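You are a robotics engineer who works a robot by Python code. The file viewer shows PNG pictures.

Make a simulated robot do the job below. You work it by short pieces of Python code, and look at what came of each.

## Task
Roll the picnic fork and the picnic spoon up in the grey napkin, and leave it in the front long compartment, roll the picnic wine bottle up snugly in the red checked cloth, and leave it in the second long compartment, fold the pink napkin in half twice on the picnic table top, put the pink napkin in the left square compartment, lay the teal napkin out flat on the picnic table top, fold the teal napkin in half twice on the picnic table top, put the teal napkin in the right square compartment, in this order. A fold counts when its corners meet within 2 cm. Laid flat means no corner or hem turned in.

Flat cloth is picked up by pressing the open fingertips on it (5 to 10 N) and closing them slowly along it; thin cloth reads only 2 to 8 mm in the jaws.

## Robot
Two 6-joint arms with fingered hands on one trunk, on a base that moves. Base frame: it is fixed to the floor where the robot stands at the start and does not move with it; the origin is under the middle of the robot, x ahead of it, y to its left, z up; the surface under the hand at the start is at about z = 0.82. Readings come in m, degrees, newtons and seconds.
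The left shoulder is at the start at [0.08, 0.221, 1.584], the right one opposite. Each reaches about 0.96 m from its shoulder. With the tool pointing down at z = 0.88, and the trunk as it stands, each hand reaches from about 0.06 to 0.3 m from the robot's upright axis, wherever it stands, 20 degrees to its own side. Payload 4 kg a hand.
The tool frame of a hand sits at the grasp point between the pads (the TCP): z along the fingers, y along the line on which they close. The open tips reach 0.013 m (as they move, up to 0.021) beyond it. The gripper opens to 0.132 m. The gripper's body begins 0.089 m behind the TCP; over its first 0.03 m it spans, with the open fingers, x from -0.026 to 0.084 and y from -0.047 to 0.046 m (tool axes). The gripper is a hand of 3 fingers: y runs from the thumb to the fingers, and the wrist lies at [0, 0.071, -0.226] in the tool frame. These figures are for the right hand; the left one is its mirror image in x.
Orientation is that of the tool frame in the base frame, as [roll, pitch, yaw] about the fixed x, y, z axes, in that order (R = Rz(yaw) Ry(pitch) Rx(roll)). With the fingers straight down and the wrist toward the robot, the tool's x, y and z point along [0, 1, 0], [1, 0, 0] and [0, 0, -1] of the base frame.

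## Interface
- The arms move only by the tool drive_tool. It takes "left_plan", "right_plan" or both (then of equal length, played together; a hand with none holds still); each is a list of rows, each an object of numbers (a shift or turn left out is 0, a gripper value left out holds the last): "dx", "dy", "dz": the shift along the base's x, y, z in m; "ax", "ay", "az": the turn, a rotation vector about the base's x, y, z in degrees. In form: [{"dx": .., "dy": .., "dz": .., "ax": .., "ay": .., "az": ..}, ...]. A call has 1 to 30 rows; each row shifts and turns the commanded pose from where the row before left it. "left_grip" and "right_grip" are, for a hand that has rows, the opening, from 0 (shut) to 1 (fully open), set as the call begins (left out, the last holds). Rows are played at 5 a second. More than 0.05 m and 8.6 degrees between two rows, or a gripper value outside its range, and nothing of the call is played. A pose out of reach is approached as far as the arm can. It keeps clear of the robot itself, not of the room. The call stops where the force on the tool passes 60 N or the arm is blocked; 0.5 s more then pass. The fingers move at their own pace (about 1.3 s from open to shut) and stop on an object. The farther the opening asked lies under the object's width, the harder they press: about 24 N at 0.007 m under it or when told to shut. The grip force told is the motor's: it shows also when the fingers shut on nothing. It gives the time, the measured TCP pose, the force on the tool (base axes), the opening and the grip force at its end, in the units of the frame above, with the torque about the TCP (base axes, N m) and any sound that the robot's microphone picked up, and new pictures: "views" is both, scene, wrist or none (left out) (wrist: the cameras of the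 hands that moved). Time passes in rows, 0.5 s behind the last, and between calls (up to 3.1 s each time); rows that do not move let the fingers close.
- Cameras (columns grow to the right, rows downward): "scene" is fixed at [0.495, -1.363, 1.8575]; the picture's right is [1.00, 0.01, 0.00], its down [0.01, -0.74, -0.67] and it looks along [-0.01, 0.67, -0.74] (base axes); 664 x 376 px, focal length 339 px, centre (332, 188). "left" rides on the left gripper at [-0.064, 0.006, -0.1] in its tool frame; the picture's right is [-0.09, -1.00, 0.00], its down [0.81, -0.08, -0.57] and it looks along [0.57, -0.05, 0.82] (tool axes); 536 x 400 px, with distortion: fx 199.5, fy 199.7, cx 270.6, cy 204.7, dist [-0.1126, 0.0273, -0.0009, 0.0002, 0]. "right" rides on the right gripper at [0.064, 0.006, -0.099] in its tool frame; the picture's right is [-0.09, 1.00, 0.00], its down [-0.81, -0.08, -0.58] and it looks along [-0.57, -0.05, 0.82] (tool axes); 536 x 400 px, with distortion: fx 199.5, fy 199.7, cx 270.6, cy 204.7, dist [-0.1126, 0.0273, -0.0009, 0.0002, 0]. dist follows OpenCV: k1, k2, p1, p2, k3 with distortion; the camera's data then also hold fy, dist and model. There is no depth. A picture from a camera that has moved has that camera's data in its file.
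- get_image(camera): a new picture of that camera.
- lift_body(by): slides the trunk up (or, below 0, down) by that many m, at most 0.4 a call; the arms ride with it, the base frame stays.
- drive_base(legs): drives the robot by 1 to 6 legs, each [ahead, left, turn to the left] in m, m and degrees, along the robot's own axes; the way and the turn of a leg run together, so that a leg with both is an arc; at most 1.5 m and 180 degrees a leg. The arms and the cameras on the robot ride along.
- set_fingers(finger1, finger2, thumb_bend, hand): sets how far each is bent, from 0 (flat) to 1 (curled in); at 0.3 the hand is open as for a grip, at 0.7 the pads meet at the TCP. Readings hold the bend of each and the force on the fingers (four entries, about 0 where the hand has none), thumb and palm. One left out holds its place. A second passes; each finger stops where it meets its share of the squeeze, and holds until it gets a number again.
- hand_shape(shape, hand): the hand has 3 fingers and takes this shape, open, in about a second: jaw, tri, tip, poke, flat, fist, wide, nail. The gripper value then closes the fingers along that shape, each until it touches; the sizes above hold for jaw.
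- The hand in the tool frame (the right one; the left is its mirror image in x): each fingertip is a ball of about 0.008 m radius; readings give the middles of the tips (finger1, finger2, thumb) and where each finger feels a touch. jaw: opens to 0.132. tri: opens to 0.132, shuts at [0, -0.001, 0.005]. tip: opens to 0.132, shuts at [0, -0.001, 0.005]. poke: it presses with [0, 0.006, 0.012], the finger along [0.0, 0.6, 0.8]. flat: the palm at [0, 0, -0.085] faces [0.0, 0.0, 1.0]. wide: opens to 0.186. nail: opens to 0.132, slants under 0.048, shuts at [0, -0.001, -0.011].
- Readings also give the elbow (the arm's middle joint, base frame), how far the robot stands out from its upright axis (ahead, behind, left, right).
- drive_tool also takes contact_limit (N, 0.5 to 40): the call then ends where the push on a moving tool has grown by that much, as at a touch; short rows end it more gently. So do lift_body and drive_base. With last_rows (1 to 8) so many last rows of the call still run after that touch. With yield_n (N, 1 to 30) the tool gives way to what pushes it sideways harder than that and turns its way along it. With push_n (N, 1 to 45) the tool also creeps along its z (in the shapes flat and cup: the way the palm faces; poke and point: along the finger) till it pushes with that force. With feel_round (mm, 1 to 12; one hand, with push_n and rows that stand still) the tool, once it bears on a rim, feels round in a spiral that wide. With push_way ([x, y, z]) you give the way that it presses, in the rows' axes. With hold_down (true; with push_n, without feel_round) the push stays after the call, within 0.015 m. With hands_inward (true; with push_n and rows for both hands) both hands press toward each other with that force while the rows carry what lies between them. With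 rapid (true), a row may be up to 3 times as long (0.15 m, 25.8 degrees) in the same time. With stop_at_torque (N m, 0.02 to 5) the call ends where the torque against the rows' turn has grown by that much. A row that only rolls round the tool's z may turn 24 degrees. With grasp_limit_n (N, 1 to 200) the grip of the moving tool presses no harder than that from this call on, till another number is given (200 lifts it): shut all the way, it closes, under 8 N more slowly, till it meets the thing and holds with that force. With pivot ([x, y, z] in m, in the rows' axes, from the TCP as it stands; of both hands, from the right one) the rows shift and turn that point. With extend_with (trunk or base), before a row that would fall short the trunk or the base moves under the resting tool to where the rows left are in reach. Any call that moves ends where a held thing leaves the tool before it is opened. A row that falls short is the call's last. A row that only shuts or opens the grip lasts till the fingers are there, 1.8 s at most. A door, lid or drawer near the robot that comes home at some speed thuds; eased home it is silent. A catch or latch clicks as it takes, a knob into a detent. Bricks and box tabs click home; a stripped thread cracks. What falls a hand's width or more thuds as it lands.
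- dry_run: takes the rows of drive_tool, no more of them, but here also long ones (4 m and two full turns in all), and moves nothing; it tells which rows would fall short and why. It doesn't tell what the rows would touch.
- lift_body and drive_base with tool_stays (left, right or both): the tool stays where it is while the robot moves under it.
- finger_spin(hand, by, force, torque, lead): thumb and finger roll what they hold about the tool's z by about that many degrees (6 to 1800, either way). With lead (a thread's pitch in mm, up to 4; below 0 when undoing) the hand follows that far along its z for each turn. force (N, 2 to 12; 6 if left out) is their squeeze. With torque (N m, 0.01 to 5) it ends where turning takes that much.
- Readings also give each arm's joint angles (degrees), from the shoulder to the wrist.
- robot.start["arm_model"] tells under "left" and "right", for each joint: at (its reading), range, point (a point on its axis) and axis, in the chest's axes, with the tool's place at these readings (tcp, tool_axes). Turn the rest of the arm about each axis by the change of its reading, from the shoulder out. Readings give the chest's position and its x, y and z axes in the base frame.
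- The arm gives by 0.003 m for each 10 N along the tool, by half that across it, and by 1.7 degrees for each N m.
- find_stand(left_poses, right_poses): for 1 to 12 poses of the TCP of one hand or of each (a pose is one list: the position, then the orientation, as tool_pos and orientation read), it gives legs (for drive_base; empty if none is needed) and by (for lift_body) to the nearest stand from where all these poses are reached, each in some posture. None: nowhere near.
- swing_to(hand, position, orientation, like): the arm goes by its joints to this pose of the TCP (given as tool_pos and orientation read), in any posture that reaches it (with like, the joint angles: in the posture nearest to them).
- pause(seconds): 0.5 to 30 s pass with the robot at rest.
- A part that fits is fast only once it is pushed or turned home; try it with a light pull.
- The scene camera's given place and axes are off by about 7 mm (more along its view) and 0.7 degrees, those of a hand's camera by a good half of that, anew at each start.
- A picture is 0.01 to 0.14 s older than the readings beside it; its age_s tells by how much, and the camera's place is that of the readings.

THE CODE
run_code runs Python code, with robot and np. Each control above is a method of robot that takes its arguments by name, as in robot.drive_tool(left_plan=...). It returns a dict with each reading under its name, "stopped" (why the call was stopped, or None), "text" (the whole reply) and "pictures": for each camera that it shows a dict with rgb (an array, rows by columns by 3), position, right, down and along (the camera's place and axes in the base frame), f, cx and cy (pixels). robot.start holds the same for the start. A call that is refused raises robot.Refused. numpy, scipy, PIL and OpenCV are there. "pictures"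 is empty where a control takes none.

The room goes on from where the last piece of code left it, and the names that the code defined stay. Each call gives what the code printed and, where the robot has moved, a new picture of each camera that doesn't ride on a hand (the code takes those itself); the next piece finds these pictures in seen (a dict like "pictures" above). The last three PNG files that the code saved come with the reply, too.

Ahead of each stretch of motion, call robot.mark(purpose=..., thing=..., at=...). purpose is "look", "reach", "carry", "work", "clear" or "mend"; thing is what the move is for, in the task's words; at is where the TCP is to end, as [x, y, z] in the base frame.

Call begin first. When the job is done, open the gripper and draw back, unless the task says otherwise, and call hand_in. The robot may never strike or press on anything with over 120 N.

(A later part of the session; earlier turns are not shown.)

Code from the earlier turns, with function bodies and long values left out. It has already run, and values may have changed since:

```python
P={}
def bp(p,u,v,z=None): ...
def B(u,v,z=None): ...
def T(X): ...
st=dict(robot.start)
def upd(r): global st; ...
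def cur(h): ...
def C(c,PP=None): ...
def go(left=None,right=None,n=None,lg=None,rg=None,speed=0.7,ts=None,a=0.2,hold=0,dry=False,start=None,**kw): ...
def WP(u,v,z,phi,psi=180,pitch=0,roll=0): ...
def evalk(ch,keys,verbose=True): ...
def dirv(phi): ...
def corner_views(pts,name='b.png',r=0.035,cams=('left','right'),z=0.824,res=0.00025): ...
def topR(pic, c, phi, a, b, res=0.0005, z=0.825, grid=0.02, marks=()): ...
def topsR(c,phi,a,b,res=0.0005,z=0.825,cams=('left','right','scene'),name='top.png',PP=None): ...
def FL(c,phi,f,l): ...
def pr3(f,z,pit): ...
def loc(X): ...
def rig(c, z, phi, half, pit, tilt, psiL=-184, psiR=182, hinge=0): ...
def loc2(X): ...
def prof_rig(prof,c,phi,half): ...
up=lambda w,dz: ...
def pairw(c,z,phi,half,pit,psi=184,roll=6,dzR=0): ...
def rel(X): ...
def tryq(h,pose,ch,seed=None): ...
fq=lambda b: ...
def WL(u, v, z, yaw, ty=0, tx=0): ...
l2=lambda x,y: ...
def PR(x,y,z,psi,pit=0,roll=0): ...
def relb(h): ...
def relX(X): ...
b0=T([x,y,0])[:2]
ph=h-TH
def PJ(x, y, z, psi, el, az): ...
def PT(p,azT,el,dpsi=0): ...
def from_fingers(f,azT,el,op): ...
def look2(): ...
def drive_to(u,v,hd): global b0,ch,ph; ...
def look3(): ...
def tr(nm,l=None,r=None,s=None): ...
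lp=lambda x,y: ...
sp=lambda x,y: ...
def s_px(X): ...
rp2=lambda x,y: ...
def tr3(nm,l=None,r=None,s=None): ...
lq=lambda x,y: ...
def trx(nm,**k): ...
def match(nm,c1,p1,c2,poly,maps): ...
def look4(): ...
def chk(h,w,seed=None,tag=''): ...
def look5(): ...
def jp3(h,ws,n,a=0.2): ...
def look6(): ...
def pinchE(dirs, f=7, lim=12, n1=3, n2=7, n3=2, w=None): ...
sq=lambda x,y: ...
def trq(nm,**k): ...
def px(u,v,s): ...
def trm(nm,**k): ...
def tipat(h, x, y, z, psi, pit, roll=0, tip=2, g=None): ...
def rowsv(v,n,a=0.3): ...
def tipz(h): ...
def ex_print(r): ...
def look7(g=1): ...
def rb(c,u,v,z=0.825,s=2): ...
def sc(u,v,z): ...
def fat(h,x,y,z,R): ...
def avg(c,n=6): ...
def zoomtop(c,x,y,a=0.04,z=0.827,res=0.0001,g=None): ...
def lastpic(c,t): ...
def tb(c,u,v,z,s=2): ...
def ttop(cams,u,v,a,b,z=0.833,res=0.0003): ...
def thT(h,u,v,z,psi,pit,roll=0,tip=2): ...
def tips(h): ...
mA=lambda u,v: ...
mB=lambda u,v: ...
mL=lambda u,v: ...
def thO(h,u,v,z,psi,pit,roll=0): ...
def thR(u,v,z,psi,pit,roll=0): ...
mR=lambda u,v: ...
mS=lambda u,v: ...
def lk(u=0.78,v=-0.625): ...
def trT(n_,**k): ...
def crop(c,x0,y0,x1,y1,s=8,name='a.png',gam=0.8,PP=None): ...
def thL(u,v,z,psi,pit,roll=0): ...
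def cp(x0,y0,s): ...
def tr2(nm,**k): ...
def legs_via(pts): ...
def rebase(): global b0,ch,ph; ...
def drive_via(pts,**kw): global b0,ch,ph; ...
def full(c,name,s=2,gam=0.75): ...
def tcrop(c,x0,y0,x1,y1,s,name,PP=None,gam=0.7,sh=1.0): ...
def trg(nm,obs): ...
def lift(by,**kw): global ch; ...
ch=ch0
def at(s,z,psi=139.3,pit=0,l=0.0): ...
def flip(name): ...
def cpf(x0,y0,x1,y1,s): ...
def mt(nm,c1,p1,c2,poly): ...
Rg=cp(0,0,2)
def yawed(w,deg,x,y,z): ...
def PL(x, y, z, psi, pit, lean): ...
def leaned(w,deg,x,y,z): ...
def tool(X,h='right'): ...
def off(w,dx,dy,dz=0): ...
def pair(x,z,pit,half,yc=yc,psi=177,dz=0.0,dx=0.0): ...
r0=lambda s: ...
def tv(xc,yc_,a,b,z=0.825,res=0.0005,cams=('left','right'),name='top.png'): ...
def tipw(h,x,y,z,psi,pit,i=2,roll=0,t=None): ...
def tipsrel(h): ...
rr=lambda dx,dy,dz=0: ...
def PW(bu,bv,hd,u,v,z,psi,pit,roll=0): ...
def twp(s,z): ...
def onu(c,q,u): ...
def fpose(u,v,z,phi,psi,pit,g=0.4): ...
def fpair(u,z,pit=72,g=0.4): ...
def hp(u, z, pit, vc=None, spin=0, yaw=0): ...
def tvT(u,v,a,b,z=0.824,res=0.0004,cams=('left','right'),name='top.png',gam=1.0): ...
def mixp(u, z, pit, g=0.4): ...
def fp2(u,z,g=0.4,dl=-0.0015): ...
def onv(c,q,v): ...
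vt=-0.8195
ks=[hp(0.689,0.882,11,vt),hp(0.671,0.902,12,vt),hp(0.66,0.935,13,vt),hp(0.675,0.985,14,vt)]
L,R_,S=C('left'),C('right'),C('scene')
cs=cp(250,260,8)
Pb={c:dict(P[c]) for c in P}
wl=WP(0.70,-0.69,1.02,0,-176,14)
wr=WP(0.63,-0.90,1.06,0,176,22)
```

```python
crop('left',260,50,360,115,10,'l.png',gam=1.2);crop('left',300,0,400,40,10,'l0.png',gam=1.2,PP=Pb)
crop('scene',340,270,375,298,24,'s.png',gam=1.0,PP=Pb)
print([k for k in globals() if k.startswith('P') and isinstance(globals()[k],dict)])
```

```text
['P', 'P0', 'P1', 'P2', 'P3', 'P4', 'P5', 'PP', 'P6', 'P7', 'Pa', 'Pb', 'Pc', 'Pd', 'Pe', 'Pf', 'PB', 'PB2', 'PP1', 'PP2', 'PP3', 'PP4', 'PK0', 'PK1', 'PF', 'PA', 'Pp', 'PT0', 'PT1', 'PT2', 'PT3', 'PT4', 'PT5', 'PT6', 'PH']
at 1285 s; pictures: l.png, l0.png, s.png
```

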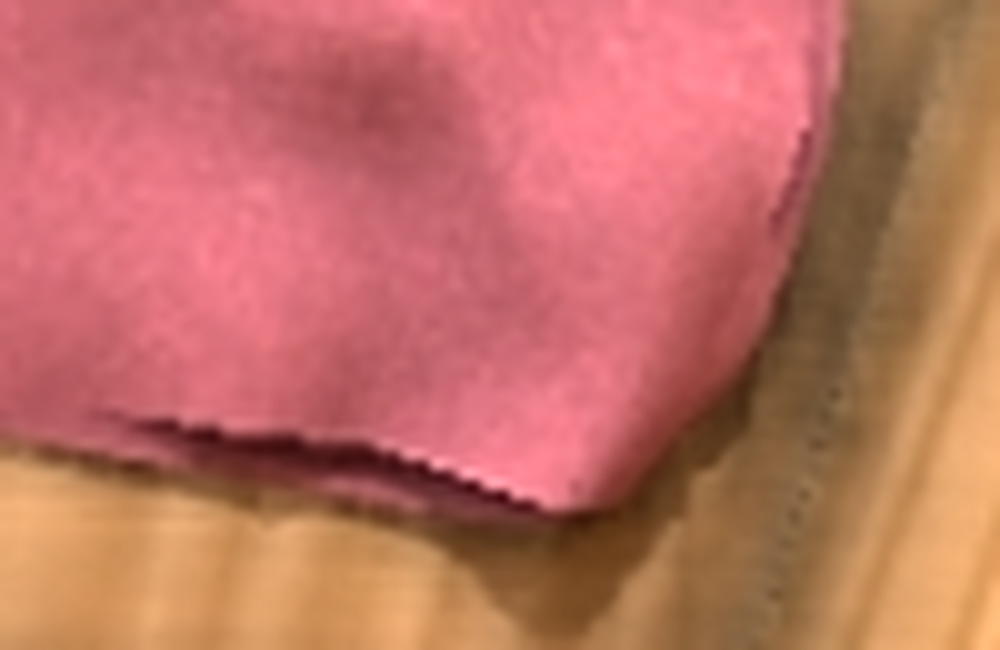

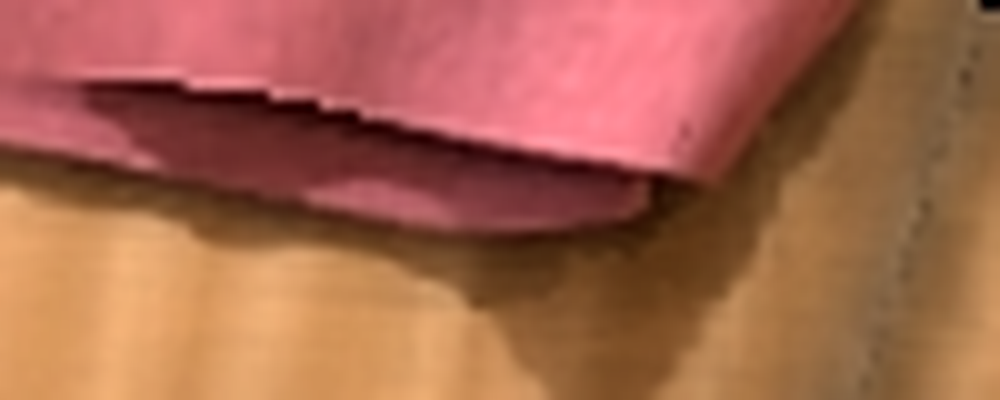

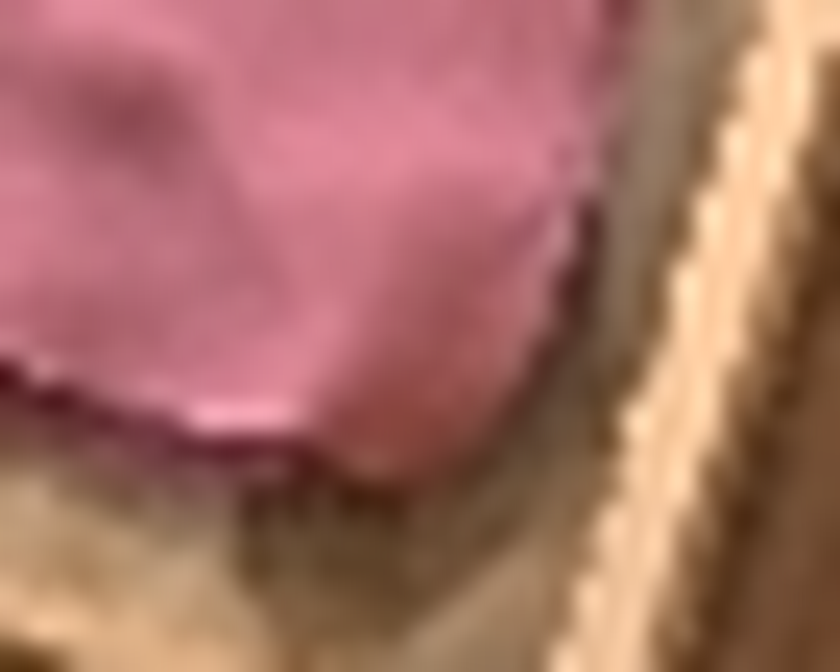

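```python
Lb,Sb,L,R_=C('left',Pb),C('scene',Pb),C('left'),C('right')
c0=cp(300,0,10);c1=cp(260,50,10);c2=cp(340,270,24)
trg('top tip',[(Lb,*c0(715,183)),(Sb,*c2(395,490))]);trg('top tip b',[(L,*c1(600,514)),(Sb,*c2(395,490))])
trg('ridge',[(Lb,*c0(672,172)),(Sb,*c2(305,432))])
mt('low tip',Lb,c0(647,205),Sb,[c2(200,470),c2(270,475),c2(330,460)])
print([T(bp(Lb,*c0(647,205),z)).round(3) for z in(0.83,0.835,0.84,0.845)])
for k in ['Pc','Pd','Pe','Pf','PB','PB2','PP1','PP2','PP3','PP4','PK0','PK1','PF','PA','Pp','PT0','PT1','PT2','PT3','PT4','PT5','PT6','PH']:
    d=globals()[k]
    if 'scene' in d:
        a=d['scene']['rgb'][240:292,318:372].astype(float);b=Pb['scene']['rgb'][240:292,318:372].astype(float)
        print(k,round(np.abs(a/a.mean()-b/b.mean()).mean(),3),end='; ')
```

```text
top tip [ 0.813 -0.649  0.837] rel [0.864 0.16  0.837] [0.001 0.001]
top tip b [ 0.811 -0.651  0.837] rel [0.863 0.157 0.837] [0.001 0.001]
ridge [ 0.8   -0.65   0.848] rel [0.851 0.158 0.848] [0.001 0.001]
low tip T [ 0.803 -0.651  0.841] rel [0.855 0.157 0.841] 0.0 s 2.0
[array([ 0.811, -0.649,  0.83 ]), array([ 0.808, -0.65 ,  0.835]), array([ 0.804, -0.65 ,  0.84 ]), array([ 0.801, -0.651,  0.845])]
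Pc 0.231; Pd 0.231; Pe 0.231; Pf 0.231; PB 0.217; PB2 0.217; PP1 0.219; PP2 0.211; PP3 0.222; PP4 0.229; PK0 0.228; PK1 0.216; PF 0.227; PA 0.374; PT0 0.105; PT1 0.087; PT2 0.11; PT3 0.111; PT4 0.126; PT5 0.155; PT6 0.2; PH 0.18;
at 1285 s; pictures: none, as the robot has not moved
```

```python
wl=WP(0.40,-0.63,1.10,0,-168,22); wr=WP(0.40,-0.96,1.10,0,164,22)
ok=evalk(ch,[(wl,wr)])
robot.mark(purpose='clear',thing='teal napkin',at=wl[0].tolist())
if ok: go(wl,wr,n=12)
upd(robot.pause(seconds=1.5))
for c in('left','right','scene'):avg(c,8)
print(st['left_opening'],st['right_opening'])
crop('scene',150,185,400,376,4,'s.png');full('left','l.png',2);full('right','r.png',2)
```

```text
[-17, -2, 147, -23, -91, -162] X0.037 [-19, 0, 147, -26, -92, -159] X0.025 hh 0.169
0.132 0.1312
at 1287 s; pictures: scene, s.png, l.png, r.png
```

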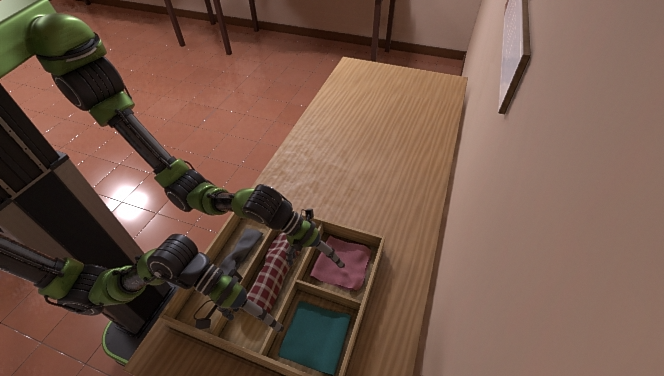

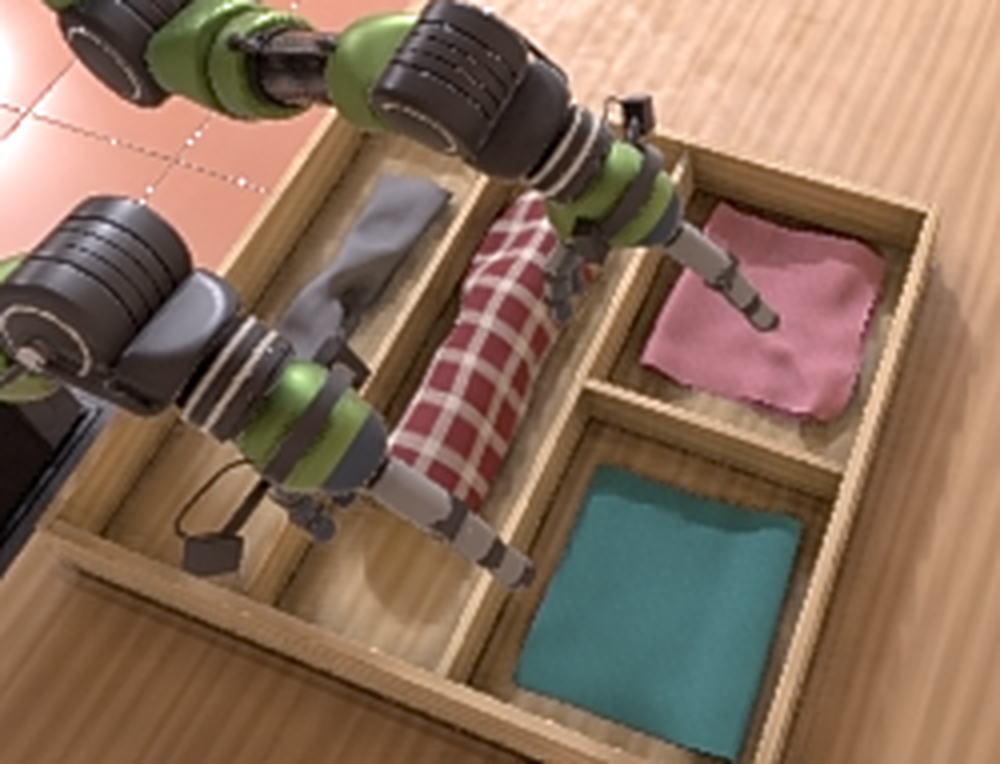

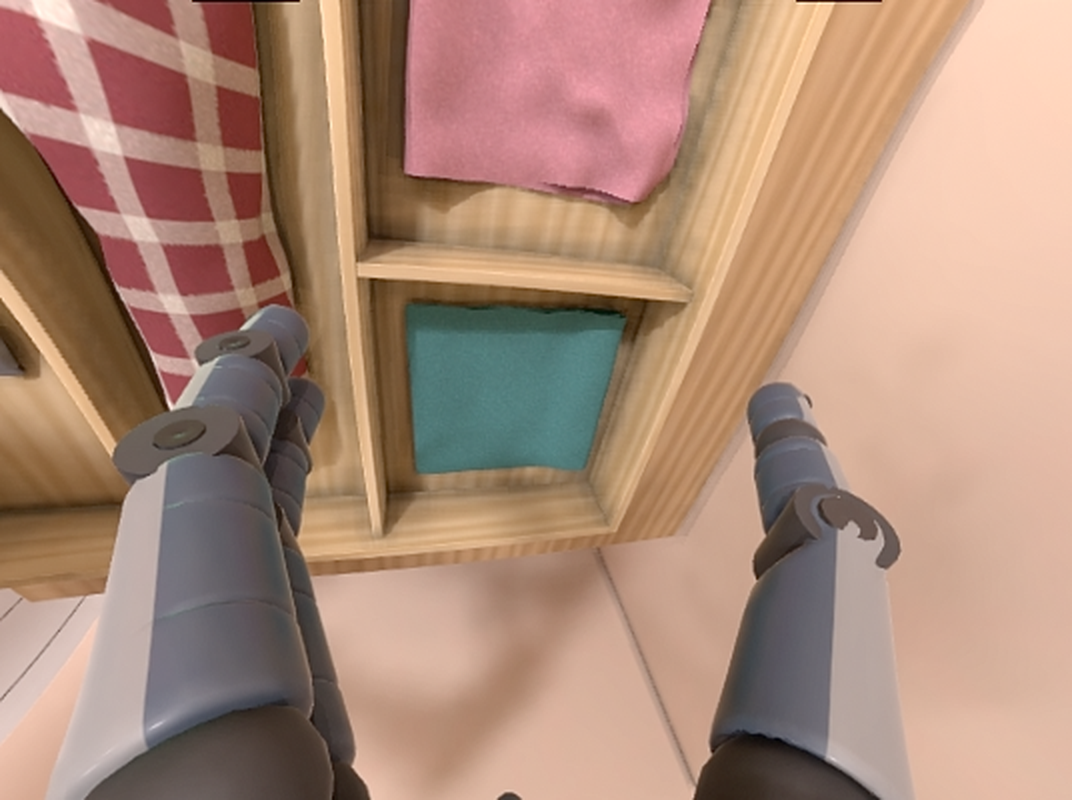

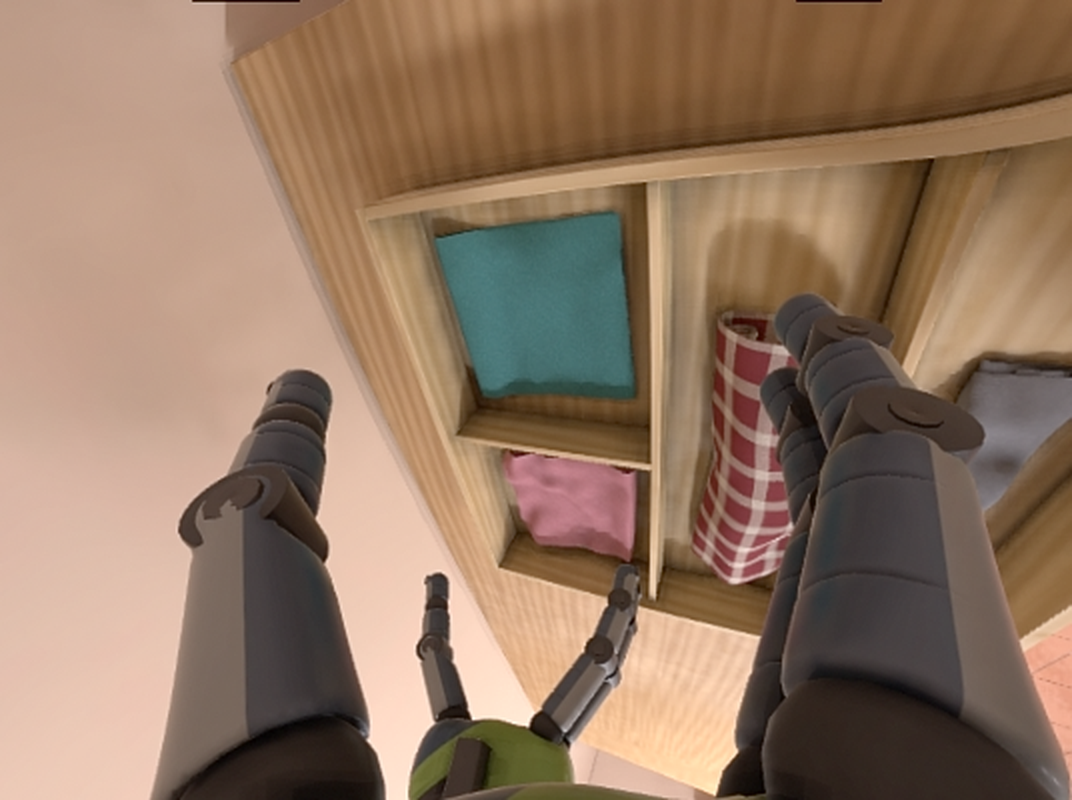

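```python
print(tips('left'),tips('right'))
robot.mark(purpose='clear',thing='teal napkin',at=B(0.25,-0.69,1.02).tolist())
drive_via([(b0[0]-0.45,b0[1],ph)])
avg('scene',8)
print(T(cur('left')[0]),T(cur('right')[0]),st['left_opening'],st['right_opening'])
crop('scene',150,185,400,376,4,'s.png')
```

```text
[array([ 0.628, -0.683,  0.994]), array([ 0.629, -0.707,  0.994]), array([ 0.772, -0.684,  1.031])] [array([ 0.563, -0.907,  1.027]), array([ 0.566, -0.883,  1.028]), array([ 0.702, -0.906,  1.085])]
base [-0.509 -0.803] -0.5
[ 0.24  -0.684  1.018] [ 0.176 -0.895  1.061] 0.132 0.1312
at 1289 s; pictures: scene, s.png
```

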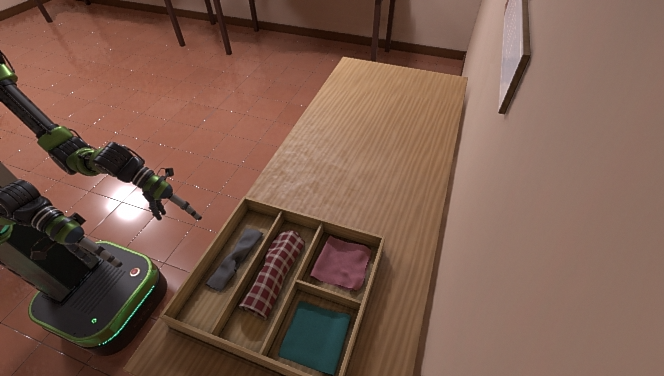

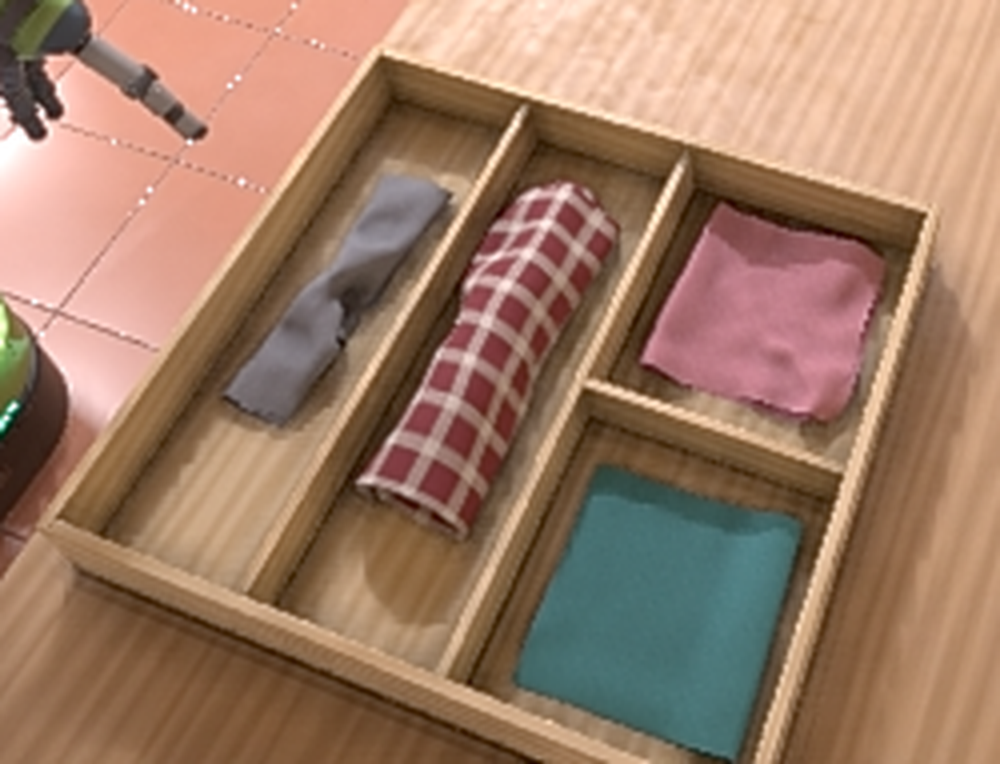

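Request:
hand_in()

```text
Handed in.
```

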